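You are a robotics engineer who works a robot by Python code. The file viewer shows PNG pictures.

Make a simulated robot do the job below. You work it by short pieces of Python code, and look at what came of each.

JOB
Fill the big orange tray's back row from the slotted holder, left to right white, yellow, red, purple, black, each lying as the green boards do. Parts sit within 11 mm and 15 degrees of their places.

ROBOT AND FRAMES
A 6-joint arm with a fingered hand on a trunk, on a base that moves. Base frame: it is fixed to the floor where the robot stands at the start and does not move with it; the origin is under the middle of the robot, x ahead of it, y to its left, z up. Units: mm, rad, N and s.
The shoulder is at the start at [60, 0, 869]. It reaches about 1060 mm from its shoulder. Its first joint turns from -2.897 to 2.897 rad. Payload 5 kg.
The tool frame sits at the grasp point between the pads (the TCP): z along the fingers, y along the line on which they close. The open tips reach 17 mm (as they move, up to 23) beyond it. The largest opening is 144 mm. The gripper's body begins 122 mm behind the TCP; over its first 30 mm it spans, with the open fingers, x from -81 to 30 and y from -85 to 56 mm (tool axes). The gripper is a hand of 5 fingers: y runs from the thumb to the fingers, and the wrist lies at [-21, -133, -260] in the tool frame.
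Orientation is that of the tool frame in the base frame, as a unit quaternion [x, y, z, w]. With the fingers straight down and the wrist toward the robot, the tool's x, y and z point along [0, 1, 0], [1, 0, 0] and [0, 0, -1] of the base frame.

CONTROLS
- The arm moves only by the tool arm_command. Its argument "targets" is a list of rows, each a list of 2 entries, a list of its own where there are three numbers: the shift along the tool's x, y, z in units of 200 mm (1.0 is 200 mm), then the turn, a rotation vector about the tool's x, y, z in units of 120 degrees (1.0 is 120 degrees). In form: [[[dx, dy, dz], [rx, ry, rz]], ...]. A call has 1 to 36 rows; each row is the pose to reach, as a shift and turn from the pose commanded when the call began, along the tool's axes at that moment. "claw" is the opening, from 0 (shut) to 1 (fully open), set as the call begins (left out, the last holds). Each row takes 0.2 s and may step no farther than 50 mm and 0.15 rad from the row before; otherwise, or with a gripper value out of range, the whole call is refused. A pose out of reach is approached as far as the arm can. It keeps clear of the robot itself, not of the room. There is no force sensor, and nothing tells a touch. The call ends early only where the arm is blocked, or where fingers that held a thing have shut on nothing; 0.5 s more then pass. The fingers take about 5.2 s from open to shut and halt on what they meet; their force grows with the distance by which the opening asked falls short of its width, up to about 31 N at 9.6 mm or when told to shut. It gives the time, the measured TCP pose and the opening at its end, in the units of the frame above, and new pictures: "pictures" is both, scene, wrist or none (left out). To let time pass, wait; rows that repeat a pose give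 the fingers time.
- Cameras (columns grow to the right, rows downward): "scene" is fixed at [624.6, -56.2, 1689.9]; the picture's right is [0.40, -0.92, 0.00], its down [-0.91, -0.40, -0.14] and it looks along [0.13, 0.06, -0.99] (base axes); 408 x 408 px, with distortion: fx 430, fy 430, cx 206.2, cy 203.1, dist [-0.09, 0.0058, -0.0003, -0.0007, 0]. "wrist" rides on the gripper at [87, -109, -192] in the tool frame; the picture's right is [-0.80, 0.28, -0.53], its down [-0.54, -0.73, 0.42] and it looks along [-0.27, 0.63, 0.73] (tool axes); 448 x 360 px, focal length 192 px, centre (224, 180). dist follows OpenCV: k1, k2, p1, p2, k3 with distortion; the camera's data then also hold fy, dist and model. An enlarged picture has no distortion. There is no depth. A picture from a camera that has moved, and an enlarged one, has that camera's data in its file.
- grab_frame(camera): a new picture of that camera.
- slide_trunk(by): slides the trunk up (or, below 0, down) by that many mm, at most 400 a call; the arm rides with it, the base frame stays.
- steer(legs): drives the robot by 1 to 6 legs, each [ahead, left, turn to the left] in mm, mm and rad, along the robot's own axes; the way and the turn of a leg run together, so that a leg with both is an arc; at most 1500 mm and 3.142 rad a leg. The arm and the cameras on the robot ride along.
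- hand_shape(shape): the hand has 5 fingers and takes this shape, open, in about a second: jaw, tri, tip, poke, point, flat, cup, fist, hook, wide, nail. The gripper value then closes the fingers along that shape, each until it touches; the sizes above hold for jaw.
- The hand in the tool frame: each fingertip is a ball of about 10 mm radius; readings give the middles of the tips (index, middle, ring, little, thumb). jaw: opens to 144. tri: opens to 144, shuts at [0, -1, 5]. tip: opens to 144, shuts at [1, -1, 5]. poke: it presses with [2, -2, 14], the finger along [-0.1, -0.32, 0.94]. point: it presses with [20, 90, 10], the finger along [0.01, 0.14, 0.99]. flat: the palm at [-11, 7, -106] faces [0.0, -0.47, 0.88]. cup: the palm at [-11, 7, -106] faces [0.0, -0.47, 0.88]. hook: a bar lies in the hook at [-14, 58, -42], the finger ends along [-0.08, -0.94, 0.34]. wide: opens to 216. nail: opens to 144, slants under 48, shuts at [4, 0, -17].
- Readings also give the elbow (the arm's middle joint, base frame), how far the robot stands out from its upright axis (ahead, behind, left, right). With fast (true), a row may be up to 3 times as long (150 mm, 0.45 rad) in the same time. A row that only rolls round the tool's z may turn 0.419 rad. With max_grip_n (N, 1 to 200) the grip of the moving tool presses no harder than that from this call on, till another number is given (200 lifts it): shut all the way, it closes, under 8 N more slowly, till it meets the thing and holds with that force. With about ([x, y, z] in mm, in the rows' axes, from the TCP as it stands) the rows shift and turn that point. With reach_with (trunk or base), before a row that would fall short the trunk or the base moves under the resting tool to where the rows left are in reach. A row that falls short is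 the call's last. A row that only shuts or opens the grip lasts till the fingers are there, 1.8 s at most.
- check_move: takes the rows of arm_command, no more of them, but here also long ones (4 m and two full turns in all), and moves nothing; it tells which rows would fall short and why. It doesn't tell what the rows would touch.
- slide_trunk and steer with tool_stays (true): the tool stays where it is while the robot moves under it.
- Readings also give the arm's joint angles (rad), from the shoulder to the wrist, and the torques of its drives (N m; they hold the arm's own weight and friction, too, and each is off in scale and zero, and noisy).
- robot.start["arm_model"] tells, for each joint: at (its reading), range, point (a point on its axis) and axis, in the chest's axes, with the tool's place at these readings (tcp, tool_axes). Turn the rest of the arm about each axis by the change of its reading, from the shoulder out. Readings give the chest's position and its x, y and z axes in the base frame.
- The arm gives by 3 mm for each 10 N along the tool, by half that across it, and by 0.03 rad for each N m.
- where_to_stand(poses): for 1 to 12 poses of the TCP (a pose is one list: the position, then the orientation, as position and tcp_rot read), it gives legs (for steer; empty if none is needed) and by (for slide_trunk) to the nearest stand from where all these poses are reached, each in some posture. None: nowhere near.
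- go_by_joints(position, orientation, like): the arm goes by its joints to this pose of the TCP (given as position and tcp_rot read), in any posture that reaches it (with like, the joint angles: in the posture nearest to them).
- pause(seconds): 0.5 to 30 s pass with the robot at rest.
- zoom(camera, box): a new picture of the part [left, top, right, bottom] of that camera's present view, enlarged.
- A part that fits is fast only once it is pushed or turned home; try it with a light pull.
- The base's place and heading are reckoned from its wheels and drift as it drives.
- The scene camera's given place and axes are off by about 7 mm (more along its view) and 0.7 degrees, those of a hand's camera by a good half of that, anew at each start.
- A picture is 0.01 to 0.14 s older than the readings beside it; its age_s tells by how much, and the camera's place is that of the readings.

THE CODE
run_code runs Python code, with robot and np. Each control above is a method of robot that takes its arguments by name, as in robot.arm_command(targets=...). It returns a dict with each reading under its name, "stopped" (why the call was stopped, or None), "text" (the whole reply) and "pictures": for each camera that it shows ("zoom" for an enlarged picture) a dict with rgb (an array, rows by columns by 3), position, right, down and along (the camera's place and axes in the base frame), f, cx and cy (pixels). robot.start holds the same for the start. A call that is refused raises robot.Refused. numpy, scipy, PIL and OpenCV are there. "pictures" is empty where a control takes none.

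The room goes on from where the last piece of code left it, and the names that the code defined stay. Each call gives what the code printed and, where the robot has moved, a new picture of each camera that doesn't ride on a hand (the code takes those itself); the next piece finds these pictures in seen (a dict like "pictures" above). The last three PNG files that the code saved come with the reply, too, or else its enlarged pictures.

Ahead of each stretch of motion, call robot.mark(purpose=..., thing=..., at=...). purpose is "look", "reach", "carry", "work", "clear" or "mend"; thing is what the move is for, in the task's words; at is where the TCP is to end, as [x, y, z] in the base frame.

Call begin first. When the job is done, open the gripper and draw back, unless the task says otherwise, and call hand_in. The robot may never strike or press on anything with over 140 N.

Request:
begin()

```text
The code runs in /workdir/runs/start0.
time: 0.0
position: [499.3, -203.1, 979.0]
tcp_rot: [0.707, 0.708, 0.0, 0.001]
opening: 143.4
shape: jaw
fingertips: [[8.9, 80.9, 4.6], [-15.6, 80.9, 5.5], [-39.1, 83.6, -0.6], [-60.8, 79.6, -26.5], [-0.5, -83.5, 3.1]]
joint angles: [0.634, -0.204, 0.0, 1.827, 0.105, 1.192, -1.096]
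joint torques: [-0.76, -15.18, 0.35, -17.53, 1.65, -0.97, 0.06]
elbow: [33.8, 20.2, 1224.3]
trunk travel left (down, up): [-278.0, 312.0]
robot x, y, heading: [0.2, -1.9, 0.002]
stands out: [607.0, 319.0, 319.0, 319.0]
chest position: [1.0, -0.0, 867.2]
chest axes: [[1.0, 0.0, -0.0004], [0.0, 1.0, 0.0], [0.0004, 0.0, 1.0]]
at 0 s; pictures: scene
```

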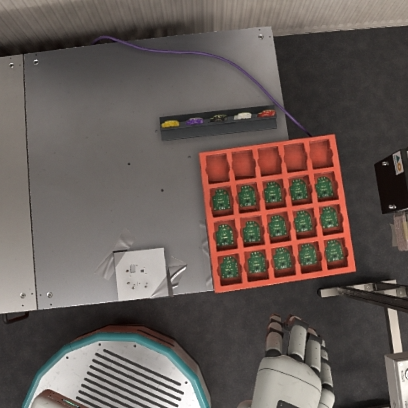

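```python
from PIL import Image
import json
s=robot.start
for k,v in s.items():
    if k not in('pictures','text'): print(k,v)
print({k:v for k,v in s['pictures']['scene'].items() if k!='rgb'})
z1=robot.zoom(camera='scene',box=[150,60,290,200])
z2=robot.zoom(camera='scene',box=[185,120,365,300])
z3=robot.zoom(camera='scene',box=[0,0,408,408])
for i,z in enumerate([z1,z2,z3]):
    p=z['pictures']['zoom']; print({k:(v if k!='rgb' else v.shape) for k,v in p.items()})
    Image.fromarray(p['rgb']).save(f'z{i}.png')
```

```text
stopped None
time 0.0
position [499.3, -203.1, 979.0]
tcp_rot [0.707, 0.708, 0.0, 0.001]
opening 143.4
shape jaw
fingertips [[8.9, 80.9, 4.6], [-15.6, 80.9, 5.5], [-39.1, 83.6, -0.6], [-60.8, 79.6, -26.5], [-0.5, -83.5, 3.1]]
joint angles [0.634, -0.204, 0.0, 1.827, 0.105, 1.192, -1.096]
joint torques [-0.76, -15.18, 0.35, -17.53, 1.65, -0.97, 0.06]
elbow [33.8, 20.2, 1224.3]
trunk travel left (down, up) [-278.0, 312.0]
robot x, y, heading [0.2, -1.9, 0.002]
stands out [607.0, 319.0, 319.0, 319.0]
chest position [1.0, -0.0, 867.2]
chest axes [[1.0, 0.0, -0.0004], [0.0, 1.0, 0.0], [0.0004, 0.0, 1.0]]
arm_model {'at': [0.63321, -0.20351, 0.0, 1.82806, 0.10542, 1.19189, -1.09607], 'range': [[-2.86234, 2.86234], [-1.46608, 2.05949], [0.0, 0.0], [0.03491, 2.56563], [-2.86234, 2.86234], [-2.86234, 2.86234], [-3.00197, 3.00197]], 'point': [[59.7, 0.0, -171.4], [59.7, 0.0, 0.3], [42.3, 12.7, 104.2], [32.8, 19.7, 354.6], [140.2, -59.2, 386.7], [364.7, -224.0, 371.7], [406.9, -224.0, 315.9]], 'axis': [[0.0004, 0.0, -1.0], [0.5918, 0.8061, 0.0002], [0.0, 0.0, 0.0], [0.5918, 0.8061, 0.0002], [0.8049, -0.5909, -0.0535], [0.9161, 0.3957, 0.0645], [0.6022, -0.0001, -0.7983]], 'slides': [False, False, False, False, False, False, False], 'tcp': [498.2, -202.7, 111.6],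 'tool_axes': [[0.0001, 1.0, -0.0001], [1.0, -0.0001, 0.0005], [0.0005, -0.0001, -1.0]]}
{'position': array([ 624.6,  -56.2, 1689.9]), 'right': array([ 0.3996, -0.9167,  0.    ]), 'down': array([-0.908 , -0.3958, -0.1375]), 'along': array([ 0.1261,  0.055 , -0.9905]), 'f': 430.0, 'cx': 206.2, 'cy': 203.1, 'fy': 430.0, 'dist': array([-0.09  ,  0.0058, -0.0003, -0.0007,  0.    ]), 'model': 'radial', 'age_s': 0.018}
{'position': array([ 624.6,  -56.2, 1689.9]), 'right': array([ 0.3996, -0.9167,  0.    ]), 'down': array([-0.908 , -0.3958, -0.1375]), 'along': array([ 0.1261,  0.055 , -0.9905]), 'f': 1236.1, 'cx': 163.3, 'cy': 416.9, 'age_s': 0.018, 'rgb': (408, 408, 3)}
{'position': array([ 624.6,  -56.2, 1689.9]), 'right': array([ 0.3996, -0.9167,  0.    ]), 'down': array([-0.908 , -0.3958, -0.1375]), 'along': array([ 0.1261,  0.055 , -0.9905]), 'f': 957.7, 'cx': 47.5, 'cy': 188.0, 'age_s': 0.018, 'rgb': (408, 408, 3)}
{'position': array([ 624.6,  -56.2, 1689.9]), 'right': array([ 0.3996, -0.9167,  0.    ]), 'down': array([-0.908 , -0.3958, -0.1375]), 'along': array([ 0.1261,  0.055 , -0.9905]), 'f': 411.3, 'cx': 205.9, 'cy': 202.9, 'age_s': 0.018, 'rgb': (408, 408, 3)}
at 0 s; pictures: z0.png, z1.png, z2.png
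```

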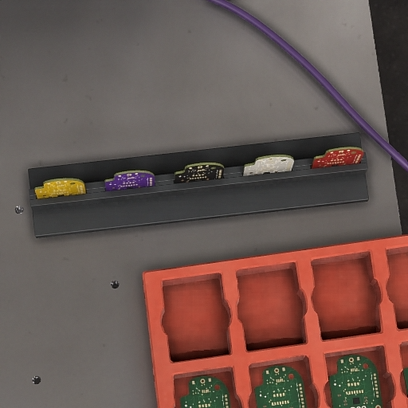

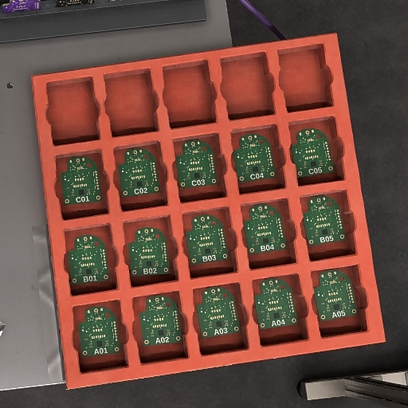

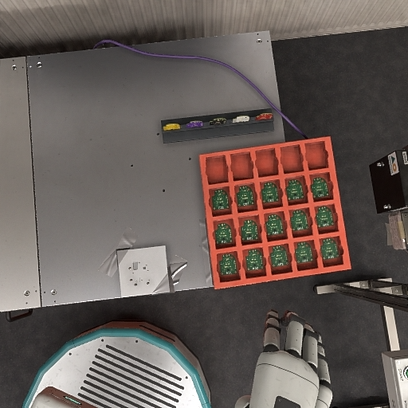

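```python
import cv2
def zoomimg(cam,box,name,scale=2):
    z=robot.zoom(camera=cam,box=box)['pictures']['zoom']
    im=Image.fromarray(z['rgb']); im=im.resize((im.width*scale,im.height*scale),Image.LANCZOS); im.save(name)
    return z
a=zoomimg('scene',[155,90,223,158],'a.png')
b=zoomimg('scene',[213,82,281,150],'b.png')
w=robot.grab_frame(camera='wrist')['pictures']['wrist']
print({k:(v if k!='rgb' else v.shape) for k,v in w.items()})
Image.fromarray(w['rgb']).resize((896,720),Image.LANCZOS).save('w.png')
```

```text
{'position': array([ 390.7, -115.5, 1171.5]), 'right': array([ 0.2823, -0.7967,  0.5343]), 'down': array([-0.7261, -0.5415, -0.4237]), 'along': array([ 0.6269, -0.2684, -0.7314]), 'f': 192.5, 'cx': 224.0, 'cy': 180.0, 'age_s': 0.043, 'rgb': (360, 448, 3)}
at 0 s; pictures: a.png, b.png, w.png
```

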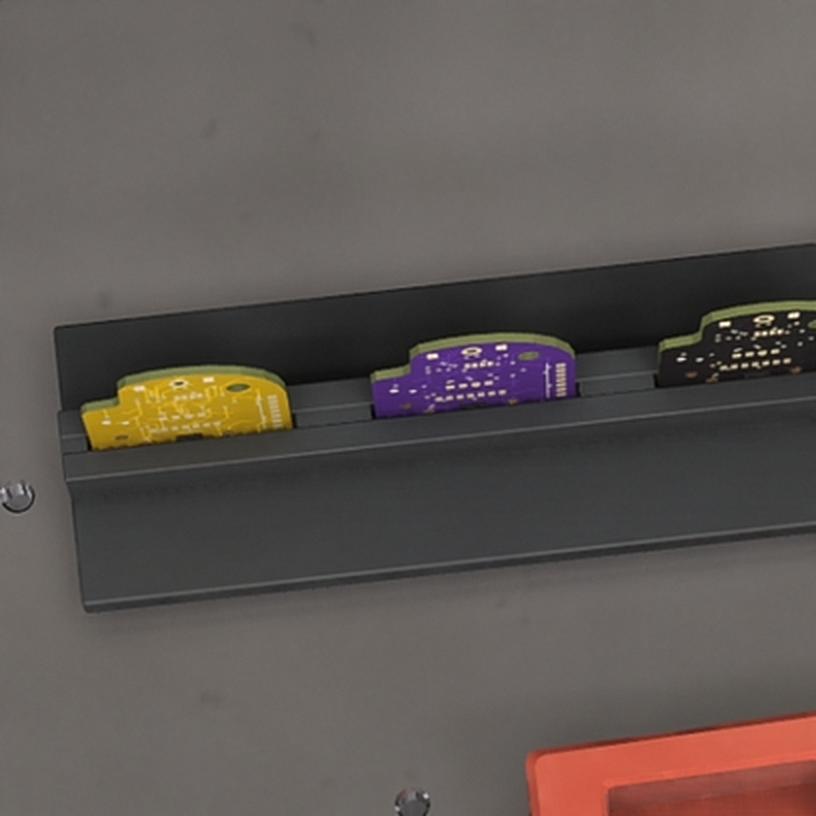

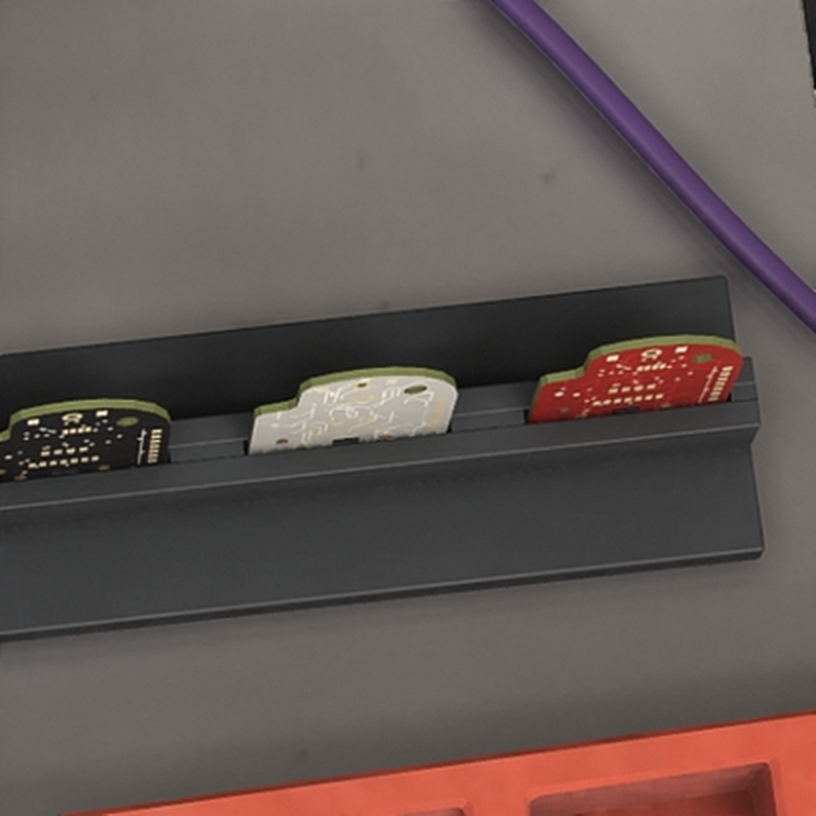

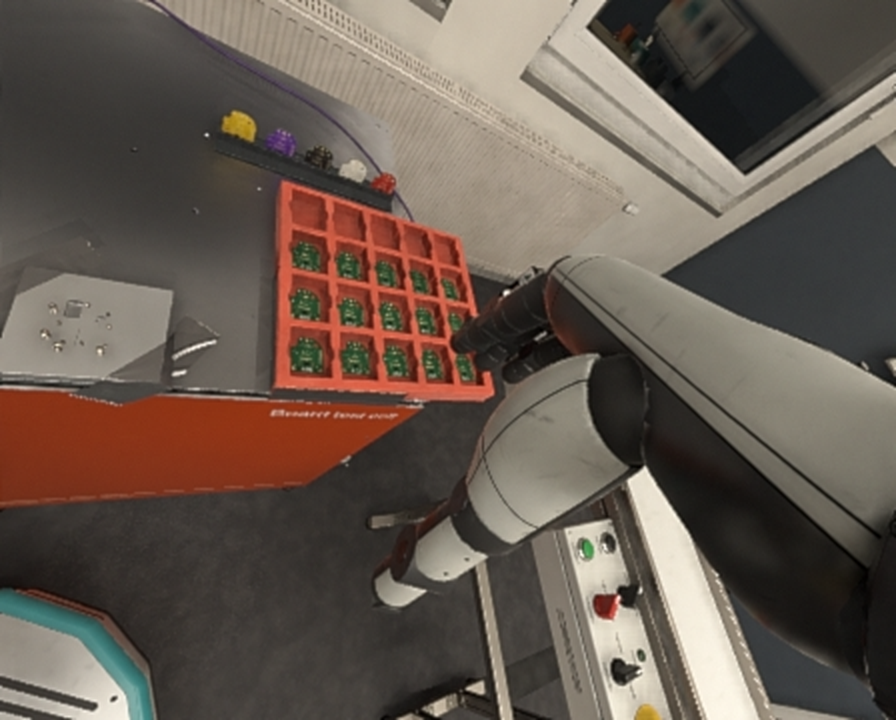

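```python
wa=zoomimg('wrist',[95,40,205,128],'wa.png')
wb=zoomimg('wrist',[125,80,265,205],'wb.png')
c=zoomimg('scene',[195,140,275,220],'c.png')
for z in (wa,wb,c): print({k:(v if k!='rgb' else v.shape) for k,v in z.items()})
```

```text
{'position': array([ 390.7, -115.5, 1171.5]), 'right': array([ 0.2823, -0.7967,  0.5343]), 'down': array([-0.7261, -0.5415, -0.4237]), 'along': array([ 0.6269, -0.2684, -0.7314]), 'f': 784.1, 'cx': 525.4, 'cy': 571.0, 'age_s': 0.043, 'rgb': (360, 448, 3)}
{'position': array([ 390.7, -115.5, 1171.5]), 'right': array([ 0.2823, -0.7967,  0.5343]), 'down': array([-0.7261, -0.5415, -0.4237]), 'along': array([ 0.6269, -0.2684, -0.7314]), 'f': 554.5, 'cx': 307.5, 'cy': 288.0, 'age_s': 0.043, 'rgb': (360, 448, 3)}
{'position': array([ 624.6,  -56.2, 1689.9]), 'right': array([ 0.3996, -0.9167,  0.    ]), 'down': array([-0.908 , -0.3958, -0.1375]), 'along': array([ 0.1261,  0.055 , -0.9905]), 'f': 2184.1, 'cx': 56.7, 'cy': 321.8, 'age_s': 0.018, 'rgb': (408, 408, 3)}
at 0 s; pictures: wa.png, wb.png, c.png
```

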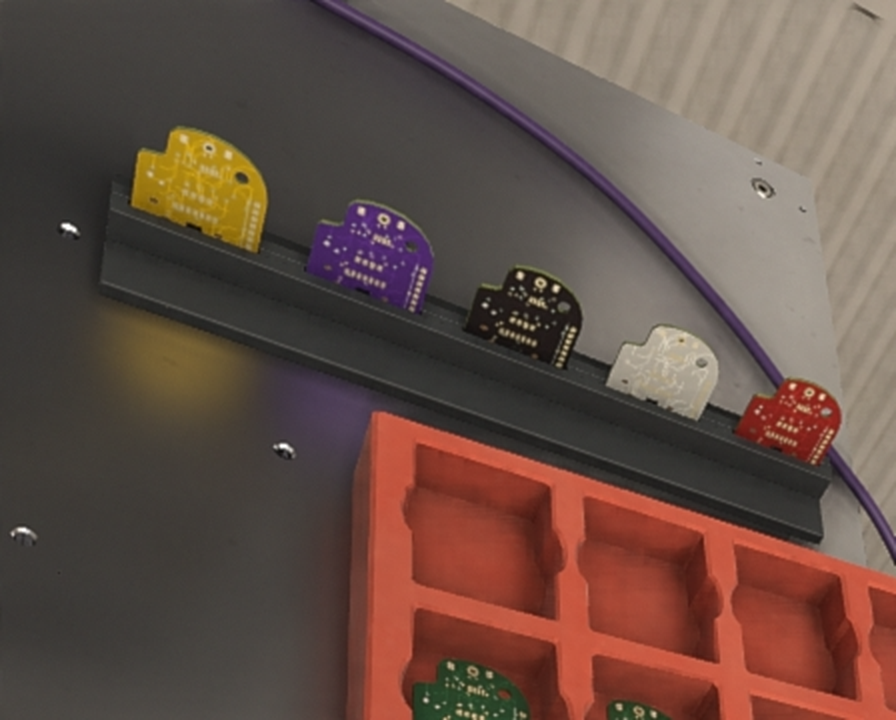

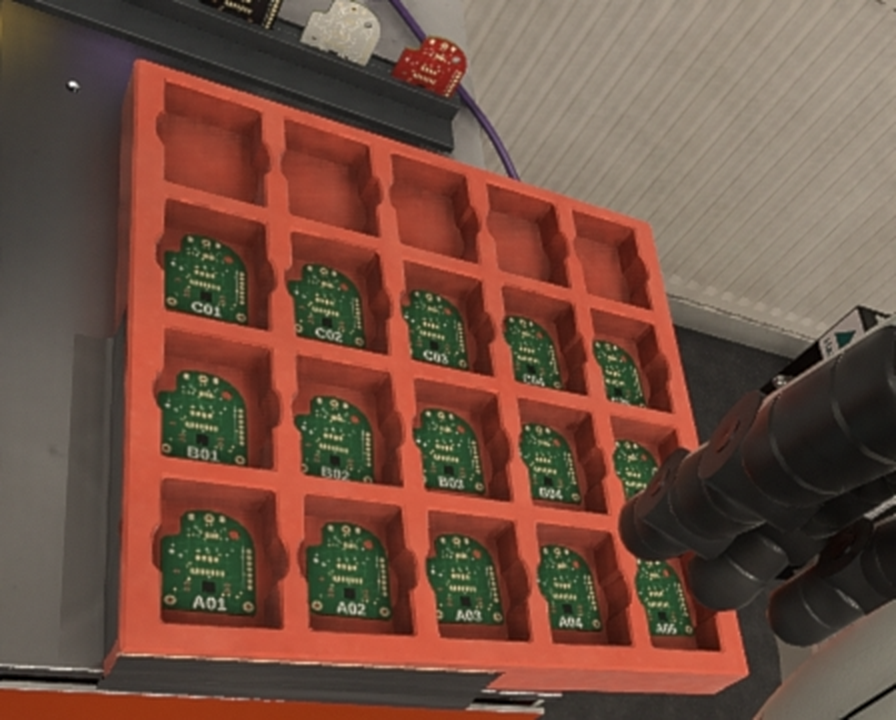

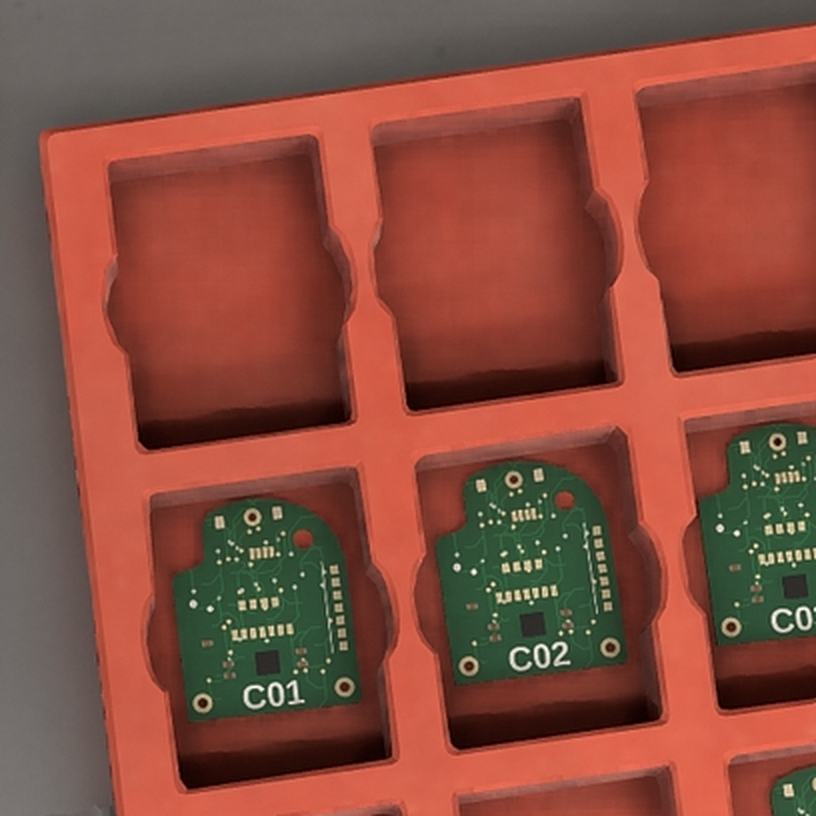

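```python
np.set_printoptions(precision=1,suppress=True)
def ray(p,u,v,s=2):
    u=(u+0.5)/s-0.5; v=(v+0.5)/s-0.5
    d=p['right']*(u-p['cx'])/p['f']+p['down']*(v-p['cy'])/p['f']+p['along']
    return np.array(p['position'],float),d/np.linalg.norm(d)
def tri(*obs):
    A=np.zeros((3,3));B=np.zeros(3);R=[]
    for o in obs:
        c_,d=ray(*o);M=np.eye(3)-np.outer(d,d);A+=M;B+=M@c_;R.append((c_,M))
    X=np.linalg.solve(A,B)
    return X,[round(float(np.linalg.norm(M@(X-c_))),1) for c_,M in R]
def onz(p,u,v,z,s=2):
    c_,d=ray(p,u,v,s); return c_+d*(z-c_[2])/d[2]
def proj(p,X,s=2):
    d=np.array(X)-p['position']; w_=d@p['along']
    return np.array([(p['f']*(d@p['right'])/w_+p['cx']+.5)*s-.5,(p['f']*(d@p['down'])/w_+p['cy']+.5)*s-.5])
P={'tray BL':[(c,42,131),(wa,375,411)],
'p1 BL':[(c,108,161),(wa,414,443)],
'p1 BR':[(c,318,134),(wa,552,486)],
'p1 FL':[(c,141,452),(wa,412,583)],
'p1 FR':[(c,355,422),(wa,556,621)],
'p2 BL':[(c,372,125),(wa,585,496)],
'p2 FR':[(c,624,382),(wa,717,663)],
'C01 tophole':[(c,252,517),(wa,473,670)],
'C01 chip':[(c,267,662),(wb,206,296)],
'C02 chip':[(c,532,624),(wb,327,322)],
'screw1':[(a,17,496),(wa,68,231)],
'screw2':[(a,412,803),(wa,284,451)],
'Y hole':[(a,179,384),(wa,209,148)],
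'Y big':[(a,238,387),(wa,241,178)],
'P hole':[(a,472,352),(wa,384,219)],
'K hole':[(a,765,319),(wa,541,283)],
'W big':[(b,415,390),(wa,701,363)],
'R hole':[(b,652,354),(wa,809,393)],
'holder FL base':[(a,85,606),(wa,100,285)],
'holder FR base':[(b,763,550),(wa,821,538)],
'holder FL top':[(a,66,480),(wa,110,208)],
'holder BL top':[(a,59,412),(wa,113,181)],
'holder FR top':[(b,759,424),(wa,829,480)],
}
for k,o in P.items(): print(k,*tri(*o))
```

```text
tray BL [838.2  56.2 766.8] [2.0, 2.0]
p1 BL [838.   40.8 765.8] [2.4, 2.4]
p1 BR [861.8   1.1 766.3] [2.0, 2.0]
p1 FL [781.8   8.6 767.3] [2.4, 2.4]
p1 FR [806.4 -30.8 767. ] [2.4, 2.4]
p2 BL [868.4  -8.8 766.1] [2.0, 2.0]
p2 FR [837.9 -80.2 766.2] [2.7, 2.7]
C01 tophole [781.4 -18.4 750.2] [2.1, 2.1]
C01 chip [753.4 -34.  750.2] [2.1, 2.1]
C02 chip [784.4 -83.3 749.3] [2.3, 2.3]
screw1 [851.4 170.4 738.8] [2.2, 2.2]
screw2 [826.9  76.4 737.6] [2.1, 2.1]
Y hole [871.2 140.5 787. ] [2.0, 2.0]
Y big [876.8 131.7 780.6] [2.1, 2.1]
P hole [898.5  93.9 786.5] [2.1, 2.1]
K hole [926.2  47.3 785.6] [2.2, 2.2]
W big [959.   -8.1 778.5] [2.4, 2.4]
R hole [981.2 -46.  783.8] [2.5, 2.5]
holder FL base [836.1 148.8 741.9] [2.3, 2.3]
holder FR base [971.1 -80.  738.3] [2.9, 2.9]
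holder FL top [853.9 159.1 756.1] [2.2, 2.2]
holder BL top [865.4 165.9 756.3] [2.3, 2.3]
holder FR top [989.3 -69.4 751.2] [3.0, 3.0]
at 0 s; pictures: none, as the robot has not moved
```

```python
d=zoomimg('scene',[268,268,408,408],'d.png')
wc=zoomimg('wrist',[150,200,350,360],'wc.png')
e=zoomimg('scene',[0,200,260,408],'e.png')
```

```text
at 0 s; pictures: d.png, wc.png, e.png
```

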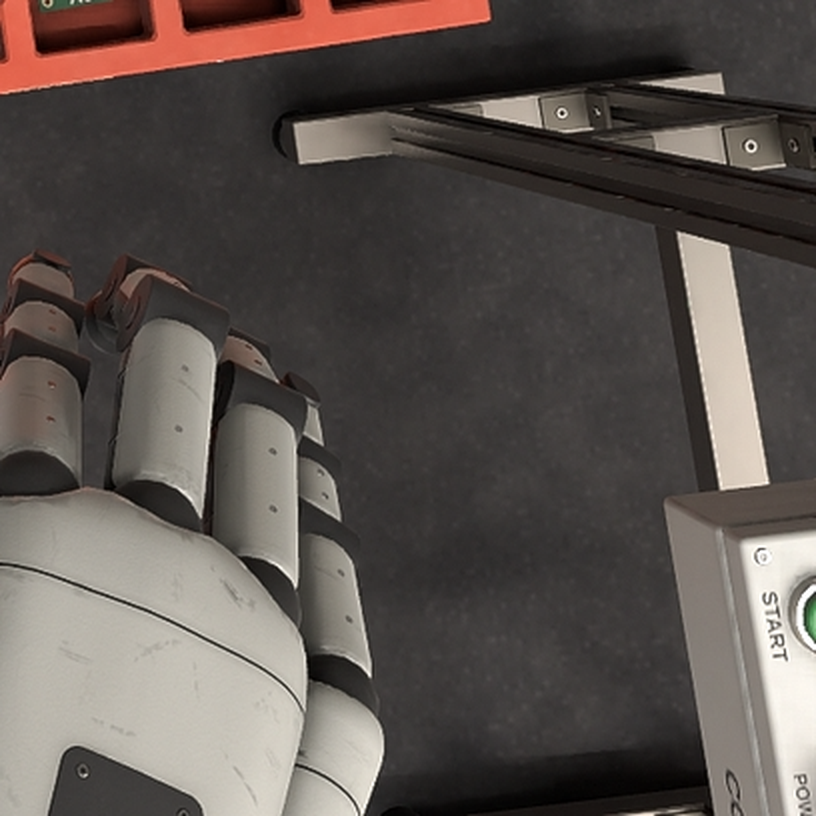

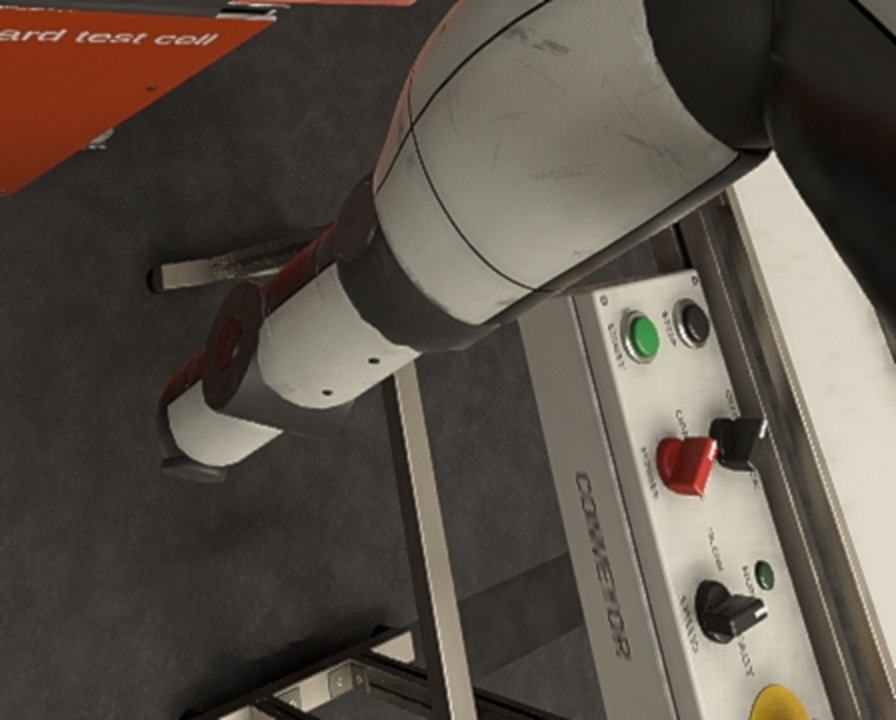

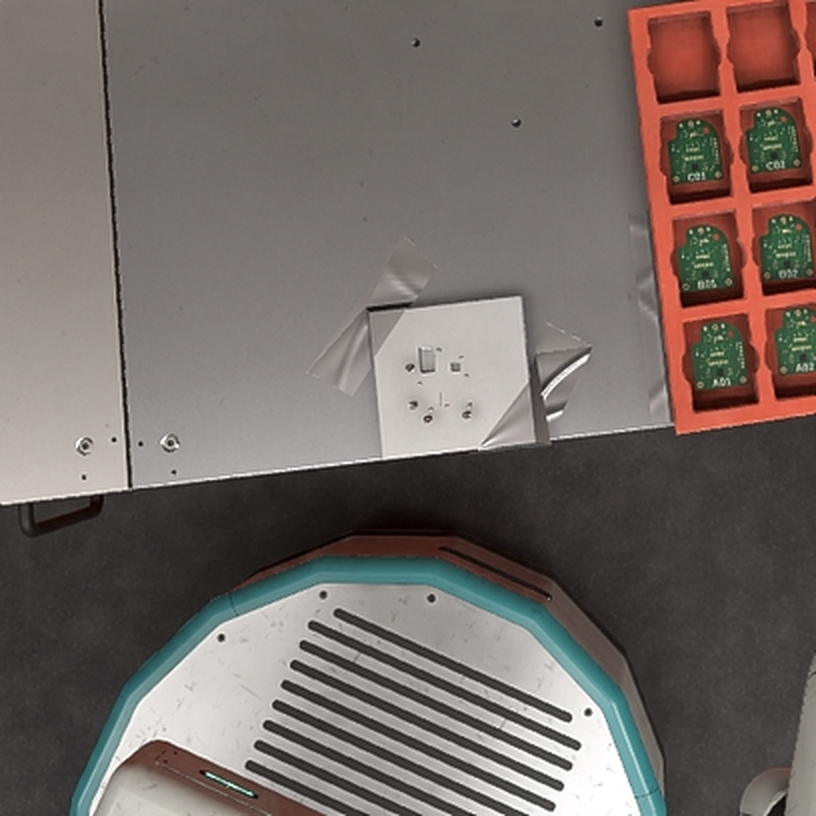

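```python
from scipy.spatial.transform import Rotation as Rot
from scipy.optimize import least_squares
yaw=np.radians(31.5)
A_=np.array([np.cos(yaw),np.sin(yaw),0]);R_=np.array([np.sin(yaw),-np.cos(yaw),0]);Z_=np.array([0,0,1.])
def ar(X): return np.array([X@A_,X@R_,X[2]])
for k,o in {'panel screw':[(d,763,556),(wc,604,300)],'foot':[(d,298,163),(wc,163,291)],'tray FL':[(e,677,434),(wb,118,655)],'tray FR':[(d,491,20),(wb,746,673)]}.items():
    X,r=tri(*o);print(k,X,ar(X),r)
print('panel low corner',[ar(onz(d,665,497,z)) for z in (600,650,700)])
print('table edge',ar(onz(e,130,488,738)),ar(onz(e,660,426,738)))
print('handle',ar(onz(e,30,535,600)),ar(onz(e,100,515,600)))
print('rear foot',ar(onz(wc,190,712,20)),ar(onz(d,390,812,30)))
print('cab bottom',ar(onz(w,0,503,100)),ar(onz(w,305,485,100)),ar(onz(w,420,404,725)))
M=s['arm_model']
def fk(q):
    Rm=np.eye(3);t=np.zeros(3);pts=[]
    for i in range(7):
        ax=np.array(M['axis'][i]);p=np.array(M['point'][i]);pts.append(Rm@p+t)
        if np.linalg.norm(ax)<.5: continue
        Ri=Rot.from_rotvec(ax/np.linalg.norm(ax)*(q[i]-M['at'][i])).as_matrix()
        t=Rm@(p-Ri@p)+t;Rm=Rm@Ri
    return Rm@np.array(M['tcp'])+t,Rm@np.array(M['tool_axes']).T,np.array(pts)
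def toolR(th):
    th=np.radians(th)
    z=-Z_*np.cos(th)-A_*np.sin(th); y=A_*np.cos(th)-Z_*np.sin(th)
    return np.column_stack([np.cross(y,z),y,z])
idx=[0,1,3,4,5,6]
lo=np.array([M['range'][i][0] for i in idx]);hi=np.array([M['range'][i][1] for i in idx])
def ik(X,Rt,base,q0):
    Rb=Rot.from_euler('z',base[2]).as_matrix();Xc=Rb.T@(X-np.array([base[0],base[1],867.2+base[3]]));Rc=Rb.T@Rt
    def f(x):
        q=np.zeros(7);q[idx]=x;p,Rm,_=fk(q)
        return np.r_[p-Xc,300*Rot.from_matrix(Rm@Rc.T).as_rotvec()]
    r=least_squares(f,np.clip(np.array(q0)[idx],lo+1e-3,hi-1e-3),bounds=(lo,hi));q=np.zeros(7);q[idx]=r.x
    return q,np.linalg.norm(r.fun)
def W(a_,r_,z): return a_*A_+r_*R_+z*Z_
print(ar(np.array([871.2,140.5,787])),ar(np.array([981.2,-46,787])),ar(np.array([822,5,766.])))
np.set_printoptions(precision=2,suppress=True)
for (ba,br,hd,tz) in [(60,230,0,0),(60,230,0,150),(70,280,0,150),(70,280,0,280)]:
    B=W(ba,br,0);base=(B[0],B[1],hd,tz);print('stand',ba,br,tz)
    for nm,X,th in [('Y',W(816,335,780),0),('R',W(813,552,780),0),('p1',W(705,425,780),40),('p5',W(705,657,780),40),('p5',W(705,657,780),55)]:
        q,er=ik(X,toolR(th),base,M['at']);print(nm,th,q,round(er,1))
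```

```text
panel screw [ 592.5 -513.7  780.9] [236.8 747.6 780.9] [2.6, 2.6]
foot [ 681.4 -517.8    1.5] [310.5 797.5   1.5] [2.6, 2.6]
tray FL [573.4 -97.  765. ] [438.3 382.3 765. ] [2.1, 2.1]
tray FR [ 737.4 -357.   761.5] [442.1 689.7 761.5] [3.4, 3.4]
panel low corner [array([211.4, 785. , 600. ]), array([224.8, 766.2, 650. ]), array([238.2, 747.3, 700. ])]
table edge [452.2  -8.6 738. ] [442.9 373.2 738. ]
handle [ 418.8 -148.   600. ] [426.7 -90.2 600. ]
rear foot [-118.1  774.4   20. ] [-114.1  778.7   30. ]
cab bottom [460.7  35.7 100. ] [441.4 578.5 100. ] [439.3 577.7 725. ]
[816.2 335.4 787. ] [812.6 551.9 787. ] [703.5 425.2 766. ]
stand 60 230 0
Y 0 [-0.38  0.45  0.    1.54  0.04  0.61 -0.46] 0.0
R 0 [-0.05  0.65  0.    1.22  0.22  0.86 -0.98] 0.0
p1 40 [-0.28  0.77  0.    0.97 -0.55  1.75 -0.81] 0.0
p5 40 [ 0.01  1.2   0.    0.2  -0.76  2.13 -1.3 ] 27.6
p5 55 [-0.04  1.23  0.    0.2  -1.01  2.3  -1.41] 70.4
stand 60 230 150
Y 0 [-0.38  0.64  0.    1.64  0.35  0.28 -0.62] 0.0
R 0 [-0.05  0.81  0.    1.34  0.5   0.58 -1.15] 0.0
p1 40 [-0.28  0.89  0.    1.14 -0.41  1.38 -0.66] 0.0
p5 40 [ 0.01  1.4   0.    0.2  -0.64  1.9  -1.17] 9.9
p5 55 [-0.03  1.42  0.    0.2  -0.85  2.05 -1.22] 55.1
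stand 70 280 150
Y 0 [-0.47  0.6   0.    1.7   0.19  0.23 -0.37] 0.0
R 0 [-0.11  0.73  0.    1.48  0.56  0.48 -1.12] 0.0
p1 40 [-0.34  0.82  0.    1.26 -0.38  1.31 -0.57] 0.0
p5 40 [-0.04  1.15  0.    0.67 -0.52  1.64 -1.  ] 0.0
p5 55 [-0.08  1.42  0.    0.2  -0.88  2.14 -1.22] 31.0
stand 70 280 280
Y 0 [-0.47  0.85  0.    1.66  1.97  0.06 -2.06] 0.0
R 0 [-0.11  0.96  0.    1.44  1.01  0.34 -1.52] 0.0
p1 40 [-0.34  1.03  0.    1.24 -0.31  1.09 -0.49] 0.0
p5 40 [-0.04  1.34  0.    0.64 -0.44  1.44 -0.92] 0.0
p5 55 [-0.08  1.59  0.    0.2  -0.74  1.88 -1.06] 35.2
at 0 s; pictures: none, as the robot has not moved
```

```python
for (ba,br,hd,tz) in [(65,340,yaw,0),(65,340,yaw,80)]:
    B=W(ba,br,0);base=(B[0],B[1],hd,tz);print('stand',ba,br,tz,B)
    for nm,X,th in [('Y',W(816,335,780),0),('Yup',W(816,335,850),0),('R',W(813,552,780),0),('p1',W(705,425,780),40),('p5',W(705,657,780),40),('p5up',W(705,657,850),40),('p5',W(705,657,780),55),('p5 back',W(740,657,790),40)]:
        q,er=ik(X,toolR(th),base,M['at']);print(nm,th,q,round(er,1))
print([ar(onz(w,u,719,0)) for u in (150,250,350,450)])
print([ar(onz(e,u,v,z)) for u,v,z in [(400,531,100),(400,560,400),(665,760,100)]])
```

```text
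stand 65 340 0 [ 233.07 -255.94    0.  ]
Y 0 [ 0.03  0.39  0.    1.62 -0.11  0.56 -0.2 ] 0.0
Yup 0 [ 0.03  0.34  0.    1.52 -0.16  0.74 -0.24] 0.0
R 0 [ 0.4   0.51  0.    1.44  0.23  0.72 -0.85] 0.0
p1 40 [ 0.16  0.65  0.    1.16 -0.51  1.66 -0.66] 0.0
p5 40 [ 0.48  1.    0.    0.57 -0.67  1.98 -1.13] 0.0
p5up 40 [ 0.48  1.11  0.    0.2  -0.92  2.37 -1.38] 6.4
p5 55 [ 0.44  1.23  0.    0.2  -1.11  2.47 -1.44] 34.0
p5 back 40 [ 0.46  1.19  0.    0.2  -0.8   2.2  -1.24] 14.9
stand 65 340 80 [ 233.07 -255.94    0.  ]
Y 0 [ 0.03  0.48  0.    1.69 -0.04  0.37 -0.17] 0.0
Yup 0 [ 0.03  0.4   0.    1.63 -0.1   0.54 -0.2 ] 0.0
R 0 [ 0.4   0.6   0.    1.52  0.39  0.55 -0.95] 0.0
p1 40 [ 0.16  0.71  0.    1.26 -0.43  1.45 -0.58] 0.0
p5 40 [ 0.48  1.    0.    0.77 -0.55  1.71 -1.  ] 0.0
p5up 40 [ 0.48  0.99  0.    0.61 -0.65  1.93 -1.11] 0.0
p5 55 [ 0.44  1.34  0.    0.2  -0.99  2.32 -1.32] 23.1
p5 back 40 [ 0.46  1.29  0.    0.2  -0.73  2.08 -1.17] 1.9
[array([ 37.34, 296.55,   0.  ]), array([-24.1 , 475.47,   0.  ]), array([-99.04, 693.72,   0.  ]), array([-192.49,  965.87,    0.  ])]
[array([323.76,  48.86, 100.  ]), array([330.66, 107.22, 400.  ]), array([ 24.07, 325.07, 100.  ])]
at 0 s; pictures: none, as the robot has not moved
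```

```python
def Z(cam,box): return robot.zoom(camera=cam,box=[float(v) for v in box])['pictures']['zoom']
S0=[Z('scene',[x,y,x+68,y+68]) for y in (125,178,230) for x in (192,242,292)]
W0=[Z('wrist',[x,y,x+90,y+72]) for y in (82,135) for x in (130,175)]+[Z('wrist',[100,45,175,105]),Z('wrist',[140,60,215,120])]
g=zoomimg('scene',[262,128,342,208],'g.png')
for (ba,br,hd,tz) in [(72,390,yaw,60)]:
    B=W(ba,br,0);base=(B[0],B[1],hd,tz);print('stand',ba,br,tz,B)
    for nm,X,th in [('Y',W(816,335,780),0),('Yup',W(816,335,850),0),('R',W(813,552,780),0),('p1',W(705,425,780),40),('p5',W(705,657,780),40),('p5up',W(705,657,850),40),('p5',W(705,657,780),55),('p5 back',W(740,657,790),40)]:
        q,er=ik(X,toolR(th),base,M['at']);print(nm,th,q,round(er,1))
```

```text
stand 72 390 60 [ 265.16 -294.91    0.  ]
Y 0 [-0.06  0.44  0.    1.7  -0.21  0.41  0.05] 0.0
Yup 0 [-0.06  0.36  0.    1.63 -0.22  0.58 -0.03] 0.0
R 0 [ 0.32  0.51  0.    1.6   0.32  0.52 -0.81] 0.0
p1 40 [ 0.09  0.66  0.    1.3  -0.43  1.46 -0.51] 0.0
p5 40 [ 0.42  0.86  0.    0.96 -0.51  1.64 -0.91] 0.0
p5up 40 [ 0.42  0.84  0.    0.83 -0.6   1.84 -1.  ] 0.0
p5 55 [ 0.39  1.32  0.    0.2  -1.07  2.44 -1.35] 4.9
p5 back 40 [ 0.4   1.01  0.    0.67 -0.59  1.82 -0.97] 0.0
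at 0 s; pictures: g.png
```

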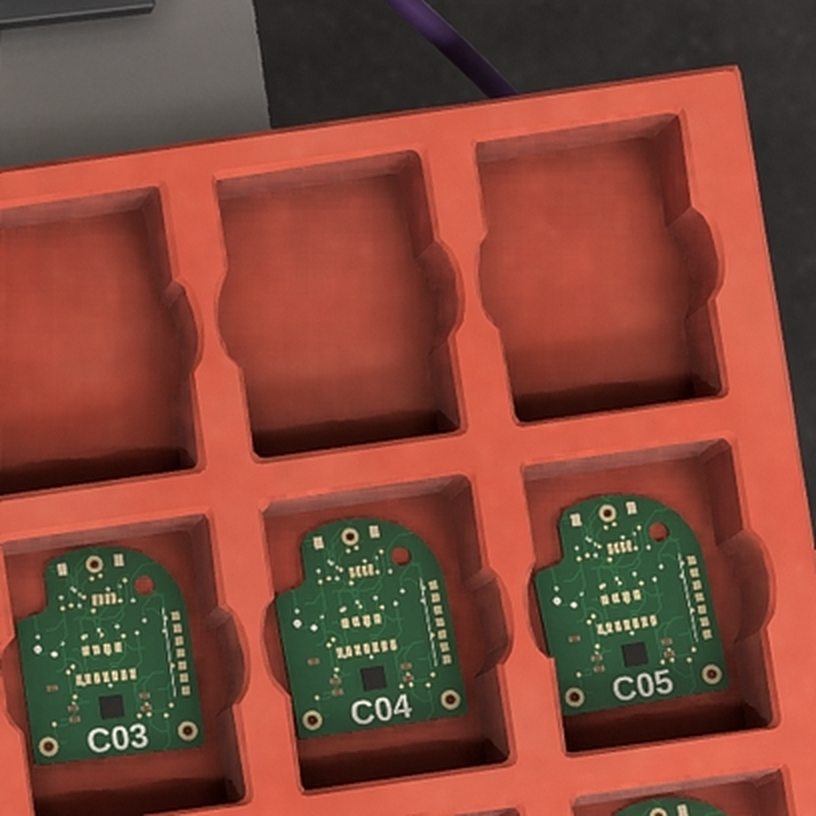

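```python
def show(r):
    for k in ('stopped','time','position','tcp_rot','opening','fingertips','joint angles','joint torques','robot x, y, heading','chest position'):
        if k in r: print(k,r[k])
robot.mark(purpose='reach',thing='white board',at=[797,-207,979])
r=robot.steer(legs=[[178,-358,0.548]]);show(r)
r=robot.hand_shape(shape='tip');show(r)
```

```text
stopped None
time 2.4
position [809.0, -204.2, 979.5]
tcp_rot [0.483, 0.875, 0.0, -0.001]
opening 143.4
fingertips [[8.9, 80.9, 4.6], [-15.6, 80.9, 5.5], [-39.1, 83.6, -0.6], [-60.8, 79.6, -26.5], [-0.5, -83.5, 3.1]]
joint angles [0.632, -0.202, 0.0, 1.826, 0.101, 1.196, -1.094]
joint torques [-1.07, -15.97, 0.29, -17.55, 1.61, -0.9, 0.04]
robot x, y, heading [278.4, -299.5, 0.565]
chest position [280.1, -297.8, 868.2]
stopped None
time 3.3
position [807.1, -203.3, 980.0]
tcp_rot [0.483, 0.876, 0.0, 0.0]
opening 140.2
fingertips [[2.2, 76.1, 6.5], [-12.8, -4.7, -60.5], [-36.7, -10.8, -74.8], [-52.0, -13.2, -80.0], [-0.5, -83.5, 3.1]]
joint angles [0.632, -0.204, 0.0, 1.829, 0.103, 1.192, -1.093]
joint torques [-1.07, -15.24, 0.46, -17.45, 1.59, -0.95, -0.03]
robot x, y, heading [273.9, -299.6, 0.561]
chest position [277.2, -296.9, 869.3]
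at 3 s; pictures: scene
```

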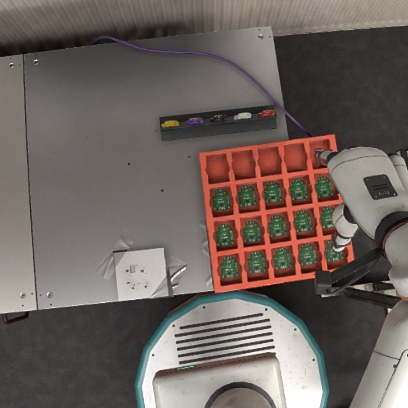

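```python
r1=robot.grab_frame(camera='wrist');show(r1);w1=r1['pictures']['wrist']
print({k:(v.tolist() if hasattr(v,'tolist') else v) for k,v in w1.items() if k!='rgb'})
Image.fromarray(w1['rgb']).resize((896,720),Image.LANCZOS).save('w.png')
h1=zoomimg('scene',[290,135,408,270],'h.png')
w1a=zoomimg('wrist',[60,120,260,280],'wa.png')
```

```text
stopped None
{'position': [668.0, -186.8, 1171.9], 'right': [0.6623, -0.5243, 0.5352], 'down': [-0.328, -0.8452, -0.4221], 'along': [0.6736, 0.104, -0.7318], 'f': 192.5, 'cx': 224.0, 'cy': 180.0, 'age_s': 0.027}
at 3 s; pictures: w.png, h.png, wa.png
```

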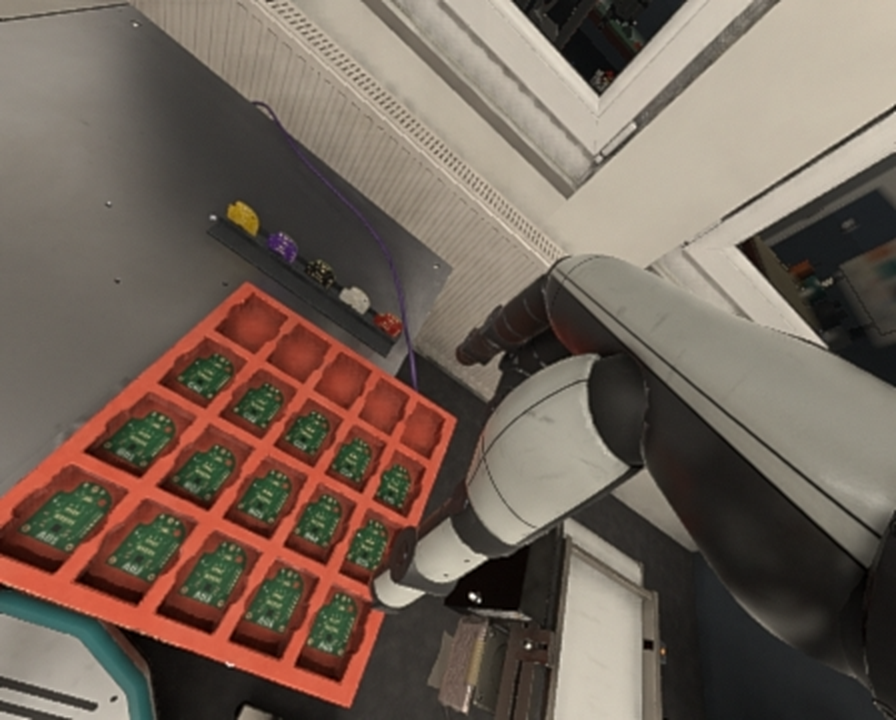

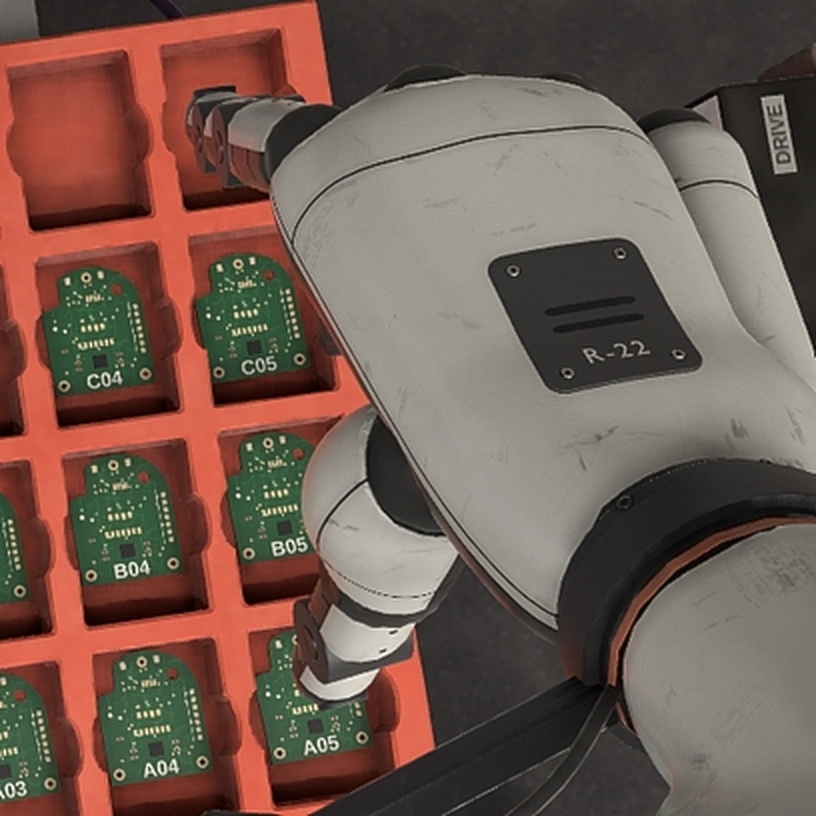

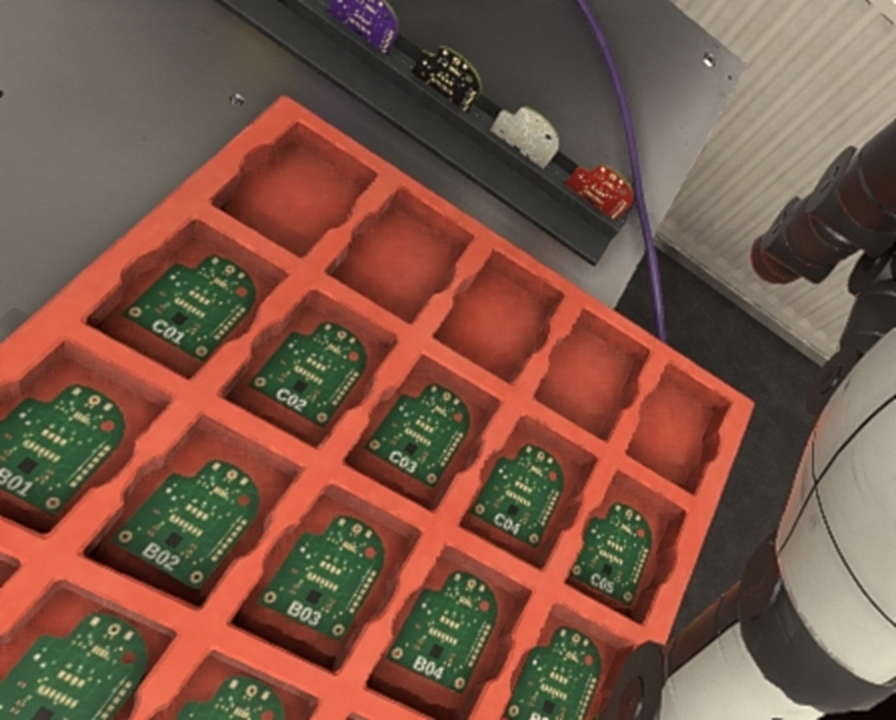

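```python
def pj(p,X):
    d=np.asarray(X,float)-p['position'];w_=d@p['along']
    return np.stack([p['f']*(d@p['right'])/w_+p['cx'],p['f']*(d@p['down'])/w_+p['cy']],-1)
def ortho(p,C,ex,ey,hx,hy,res=0.2):
    xs=np.arange(-round(hx/res),round(hx/res)+1)*res;ys=np.arange(-round(hy/res),round(hy/res)+1)*res
    G=C+xs[None,:,None]*ex+ys[:,None,None]*ey
    uv=pj(p,G).astype(np.float32)
    return cv2.remap(p['rgb'],uv[...,0],uv[...,1],cv2.INTER_CUBIC)
def inside(p,C,ex,ey,hx,hy):
    uv=pj(p,np.array([C+i*hx*ex+j*hy*ey for i in(-1,1) for j in (-1,1)]));H,Wd=p['rgb'].shape[:2]
    return min(uv[:,0].min(),uv[:,1].min(),Wd-uv[:,0].max(),H-uv[:,1].max())
def best(ps,C,ex,ey,hx,hy):
    sc=[inside(p,C,ex,ey,hx,hy) for p in ps];i=int(np.argmax(sc));return ps[i] if sc[i]>0 else None
def gray(im):
    g_=cv2.cvtColor(im,cv2.COLOR_RGB2GRAY).astype(np.float32);return cv2.GaussianBlur(g_,(0,0),1.5)-cv2.GaussianBlur(g_,(0,0),10)
def match(p,T,C,ex,ey,srch=10,res=0.2):
    hy=(T.shape[0]-1)/2*res;hx=(T.shape[1]-1)/2*res
    I=ortho(p,C,ex,ey,hx+srch,hy+srch,res)
    m=cv2.matchTemplate(gray(I),gray(T),cv2.TM_CCOEFF_NORMED);j,i=np.unravel_index(m.argmax(),m.shape)
    if i in(0,m.shape[1]-1) or j in (0,m.shape[0]-1): return None,0
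    di=.5*(m[j,i-1]-m[j,i+1])/(m[j,i-1]-2*m[j,i]+m[j,i+1]);dj=.5*(m[j-1,i]-m[j+1,i])/(m[j-1,i]-2*m[j,i]+m[j+1,i])
    return C+((i+di)*res-srch)*ex+((j+dj)*res-srch)*ey,float(m[j,i])
def zat(wf,X,half=38):
    u,v=pj(wf,X);hh=half*0.8036
    u=np.clip(u,half,448-half);v=np.clip(v,hh,360-hh)
    return Z('wrist',[u-half,v-hh,u+half,v+hh])
# templates
c01=ar(onz(c,260,615,750))
PT={};TP={};AX={}
T0=ortho(c,onz(c,260,615,750),R_,-A_,12,12)
for j,row in enumerate('CBA'):
    for i in range(5):
        C=W(c01[0]-75*j,c01[1]+58.5*i,750);p=best(S0,C,R_,-A_,22,22)
        X,sc=match(p,T0,C,R_,-A_);k=f'{row}{i+1}';PT[k]=X;TP[k]=ortho(p,X,R_,-A_,12,12);AX[k]=(R_,-A_)
        print(k,ar(X),round(sc,2))
for i,k in enumerate('YPKWR'):
    X=W(816.2-0.9*i,335.4+54.1*i+1,778-.8*i);p=best(W0,X,R_,-Z_,20,20);PT[k]=X;AX[k]=(R_,-Z_);TP[k]=ortho(p,X,R_,-Z_,10,10)
W1=[zat(w1,PT[k]) for k in PT]
OBS=[]
def collect(view,ps,keys=None,srch=10,thr=0.6):
    out=[]
    for k in (keys or PT):
        p=best(ps,PT[k],*AX[k],14,14)
        if p is None: continue
        X,sc=match(p,TP[k],PT[k],*AX[k],srch)
        if X is not None:
            print(view,k,ar(X-PT[k]),round(sc,2),end=' | ')
            if sc>thr:
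                dd=X-p['position'];out.append((view,k,p,np.array([dd@p['right'],dd@p['down']])/(dd@p['along'])))
    print();return out
OBS=collect('S',S0+[a,b,c,g])+collect('W0',W0)+collect('W1',W1,srch=16)
Image.fromarray(np.vstack([np.hstack([ortho(best(ps,PT[k],R_,-Z_,14,14),PT[k],R_,-Z_,27,27,0.25) for k in 'YPKWR']) for ps in ([a,b],W0,W1)])).save('o.png')
```

```text
C1 [634.39 424.63 750.  ] 0.99
C2 [634.67 482.72 750.  ] 0.97
C3 [635.02 540.74 750.  ] 0.97
C4 [633.26 598.79 750.  ] 0.91
Traceback (most recent call last):
  File "code11", line 35, in <module>
    X,sc=match(p,T0,C,R_,-A_);k=f'{row}{i+1}';PT[k]=X;TP[k]=ortho(p,X,R_,-A_,12,12);AX[k]=(R_,-A_)
         ~~~~~^^^^^^^^^^^^^^^
  File "code11", line 19, in match
    I=ortho(p,C,ex,ey,hx+srch,hy+srch,res)
  File "code11", line 8, in ortho
    uv=pj(p,G).astype(np.float32)
       ~~^^^^^
  File "code11", line 3, in pj
    d=np.asarray(X,float)-p['position'];w_=d@p['along']
                          ~^^^^^^^^^^^^
TypeError: 'NoneType' object is not subscriptable
at 3 s; pictures: none, as the robot has not moved
```

```python
SS=S0+[a,b,c,g]
for j,row in enumerate('CBA'):
    for i in range(5):
        C=W(c01[0]-75*j,c01[1]+58*i,750);p=best(SS,C,R_,-A_,10,10)
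        X,sc=match(p,T0,C,R_,-A_);k=f'{row}{i+1}';PT[k]=X;TP[k]=ortho(p,X,R_,-A_,12,12);AX[k]=(R_,-A_)
        print(k,ar(X),round(sc,2))
for i,k in enumerate('YPKWR'):
    X=W(816.2-0.9*i,335.4+54.1*i+1,778-.8*i);p=best(W0,X,R_,-Z_,20,20);PT[k]=X;AX[k]=(R_,-Z_);TP[k]=ortho(p,X,R_,-Z_,10,10)
W1=[zat(w1,PT[k]) for k in PT]
def collect(view,ps,keys=None,srch=10,thr=0.6):
    out=[]
    for k in (keys or PT):
        p=best(ps,PT[k],*AX[k],12,12)
        if p is None: continue
        X,sc=match(p,TP[k],PT[k],*AX[k],srch)
        if X is not None:
            print(view,k,ar(X-PT[k]),round(sc,2),end=' | ')
            if sc>thr:
                dd=X-p['position'];out.append((view,k,p,np.array([dd@p['right'],dd@p['down']])/(dd@p['along'])))
    print();return out
OBS=collect('S',SS)+collect('W0',W0)+collect('W1',W1,srch=16)
Image.fromarray(np.vstack([np.hstack([ortho(best(ps,PT[k],R_,-Z_,14,14),PT[k],R_,-Z_,27,27,0.25) for k in 'YPKWR']) for ps in ([a,b],W0,W1)])).save('o.png')
```

```text
C1 [634.39 424.63 750.  ] 0.99
C2 [634.69 482.72 750.  ] 0.95
C3 [635.02 540.74 750.  ] 0.97
C4 [633.29 598.76 750.  ] 0.9
C5 [630.56 656.74 750.  ] 0.82
B1 [555.9  420.69 750.  ] 0.98
B2 [555.24 480.63 750.  ] 0.91
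B3 [559.42 538.88 750.  ] 0.91
B4 [561.77 596.93 750.  ] 0.9
B5 [562.03 655.94 750.  ] 0.83
A1 [485.32 420.99 750.  ] 0.97
A2 [487.43 481.46 750.  ] 0.98
A3 [487.88 538.06 750.  ] 0.83
A4 [488.29 595.04 750.  ] 0.9
A5 [488.3  654.07 750.  ] 0.74
S C1 [-0. -0.  0.] 0.99 | S C2 [-0. -0.  0.] 0.99 | S C3 [-0. -0.  0.] 0.99 | S C4 [-0. -0.  0.] 0.99 | S C5 [-0. -0.  0.] 0.99 | S B1 [-0. -0.  0.] 0.99 | S B2 [-0.   -0.03  0.  ] 0.99 | S B3 [-0. -0.  0.] 0.99 | S B4 [-0. -0.  0.] 0.99 | S B5 [-0. -0.  0.] 0.99 | S A1 [-0. -0.  0.] 0.99 | S A2 [-0.  0.  0.] 0.99 | S A3 [-0. -0.  0.] 0.99 | S A4 [-0. -0.  0.] 0.99 | S A5 [-0. -0.  0.] 0.99 | S Y [-0.    3.96 -0.82] 0.9 | S P [ 0.    4.18 -1.23] 0.9 | S W [-0.    5.04 -2.67] 0.86 | S R [ 0.    5.59 -3.13] 0.87 | 
W0 C1 [ 1.11 -4.09  0.  ] 0.93 | W0 C2 [ 0.84 -4.57  0.  ] 0.92 | W0 C3 [ 0.6  -5.22  0.  ] 0.91 | W0 C4 [ 0.28 -5.96  0.  ] 0.84 | W0 C5 [ 0.08 -6.87  0.  ] 0.77 | W0 B1 [ 1.34 -3.84  0.  ] 0.95 | W0 B2 [ 1.17 -4.36  0.  ] 0.94 | W0 B3 [ 0.99 -4.98  0.  ] 0.92 | W0 B4 [ 0.76 -5.73  0.  ] 0.88 | W0 B5 [ 0.62 -6.59  0.  ] 0.79 | W0 A1 [ 1.58 -3.7   0.  ] 0.95 | W0 A2 [ 1.43 -4.13  0.  ] 0.94 | W0 A3 [ 1.33 -4.73  0.  ] 0.92 | W0 A4 [ 1.24 -5.51  0.  ] 0.88 | W0 A5 [ 1.15 -6.39  0.  ] 0.86 | W0 Y [ 0.    0.02 -0.02] 0.96 | W0 P [-0. -0.  0.] 0.99 | W0 K [-0.   -0.    0.01] 0.98 | W0 W [0.   0.02 0.01] 0.96 | W0 R [-0.    0.    0.01] 0.97 | 
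W1 C1 [1.84 0.53 0.  ] 0.97 | W1 C2 [1.23 0.36 0.  ] 0.97 | W1 C3 [ 0.69 -0.01  0.  ] 0.96 | W1 C4 [ 0.06 -0.45  0.  ] 0.96 | W1 C5 [-0.47 -1.01  0.  ] 0.96 | W1 B1 [ 2.26 -0.03  0.  ] 0.97 | W1 B2 [ 1.74 -0.16  0.  ] 0.97 | W1 B3 [ 1.25 -0.37  0.  ] 0.97 | W1 B4 [ 0.7  -0.76  0.  ] 0.96 | W1 B5 [ 0.19 -1.24  0.  ] 0.97 | W1 A1 [ 2.49 -0.55  0.  ] 0.97 | W1 A2 [ 2.01 -0.54  0.  ] 0.98 | W1 A3 [ 1.59 -0.68  0.  ] 0.97 | W1 A4 [ 1.18 -1.02  0.  ] 0.98 | W1 A5 [ 0.76 -1.46  0.  ] 0.97 | W1 Y [-0.    7.05  0.69] 0.94 | W1 P [-0.    6.5   0.08] 0.95 | W1 K [ 0.    6.16 -0.6 ] 0.96 | W1 W [-0.    5.94 -1.28] 0.89 | W1 R [ 0.    6.03 -1.96] 0.94 | 
Traceback (most recent call last):
  File "code12", line 23, in <module>
    Image.fromarray(np.vstack([np.hstack([ortho(best(ps,PT[k],R_,-Z_,14,14),PT[k],R_,-Z_,27,27,0.25) for k in 'YPKWR']) for ps in ([a,b],W0,W1)])).save('o.png')
                                          ~~~~~^^^^^^^^^^^^^^^^^^^^^^^^^^^^^^^^^^^^^^^^^^^^^^^^^^^^^
  File "code11", line 8, in ortho
    uv=pj(p,G).astype(np.float32)
       ~~^^^^^
  File "code11", line 3, in pj
    d=np.asarray(X,float)-p['position'];w_=d@p['along']
                          ~^^^^^^^^^^^^
TypeError: 'NoneType' object is not subscriptable
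at 3 s; pictures: 053_zoom.png, 054_zoom.png, 055_zoom.png
```

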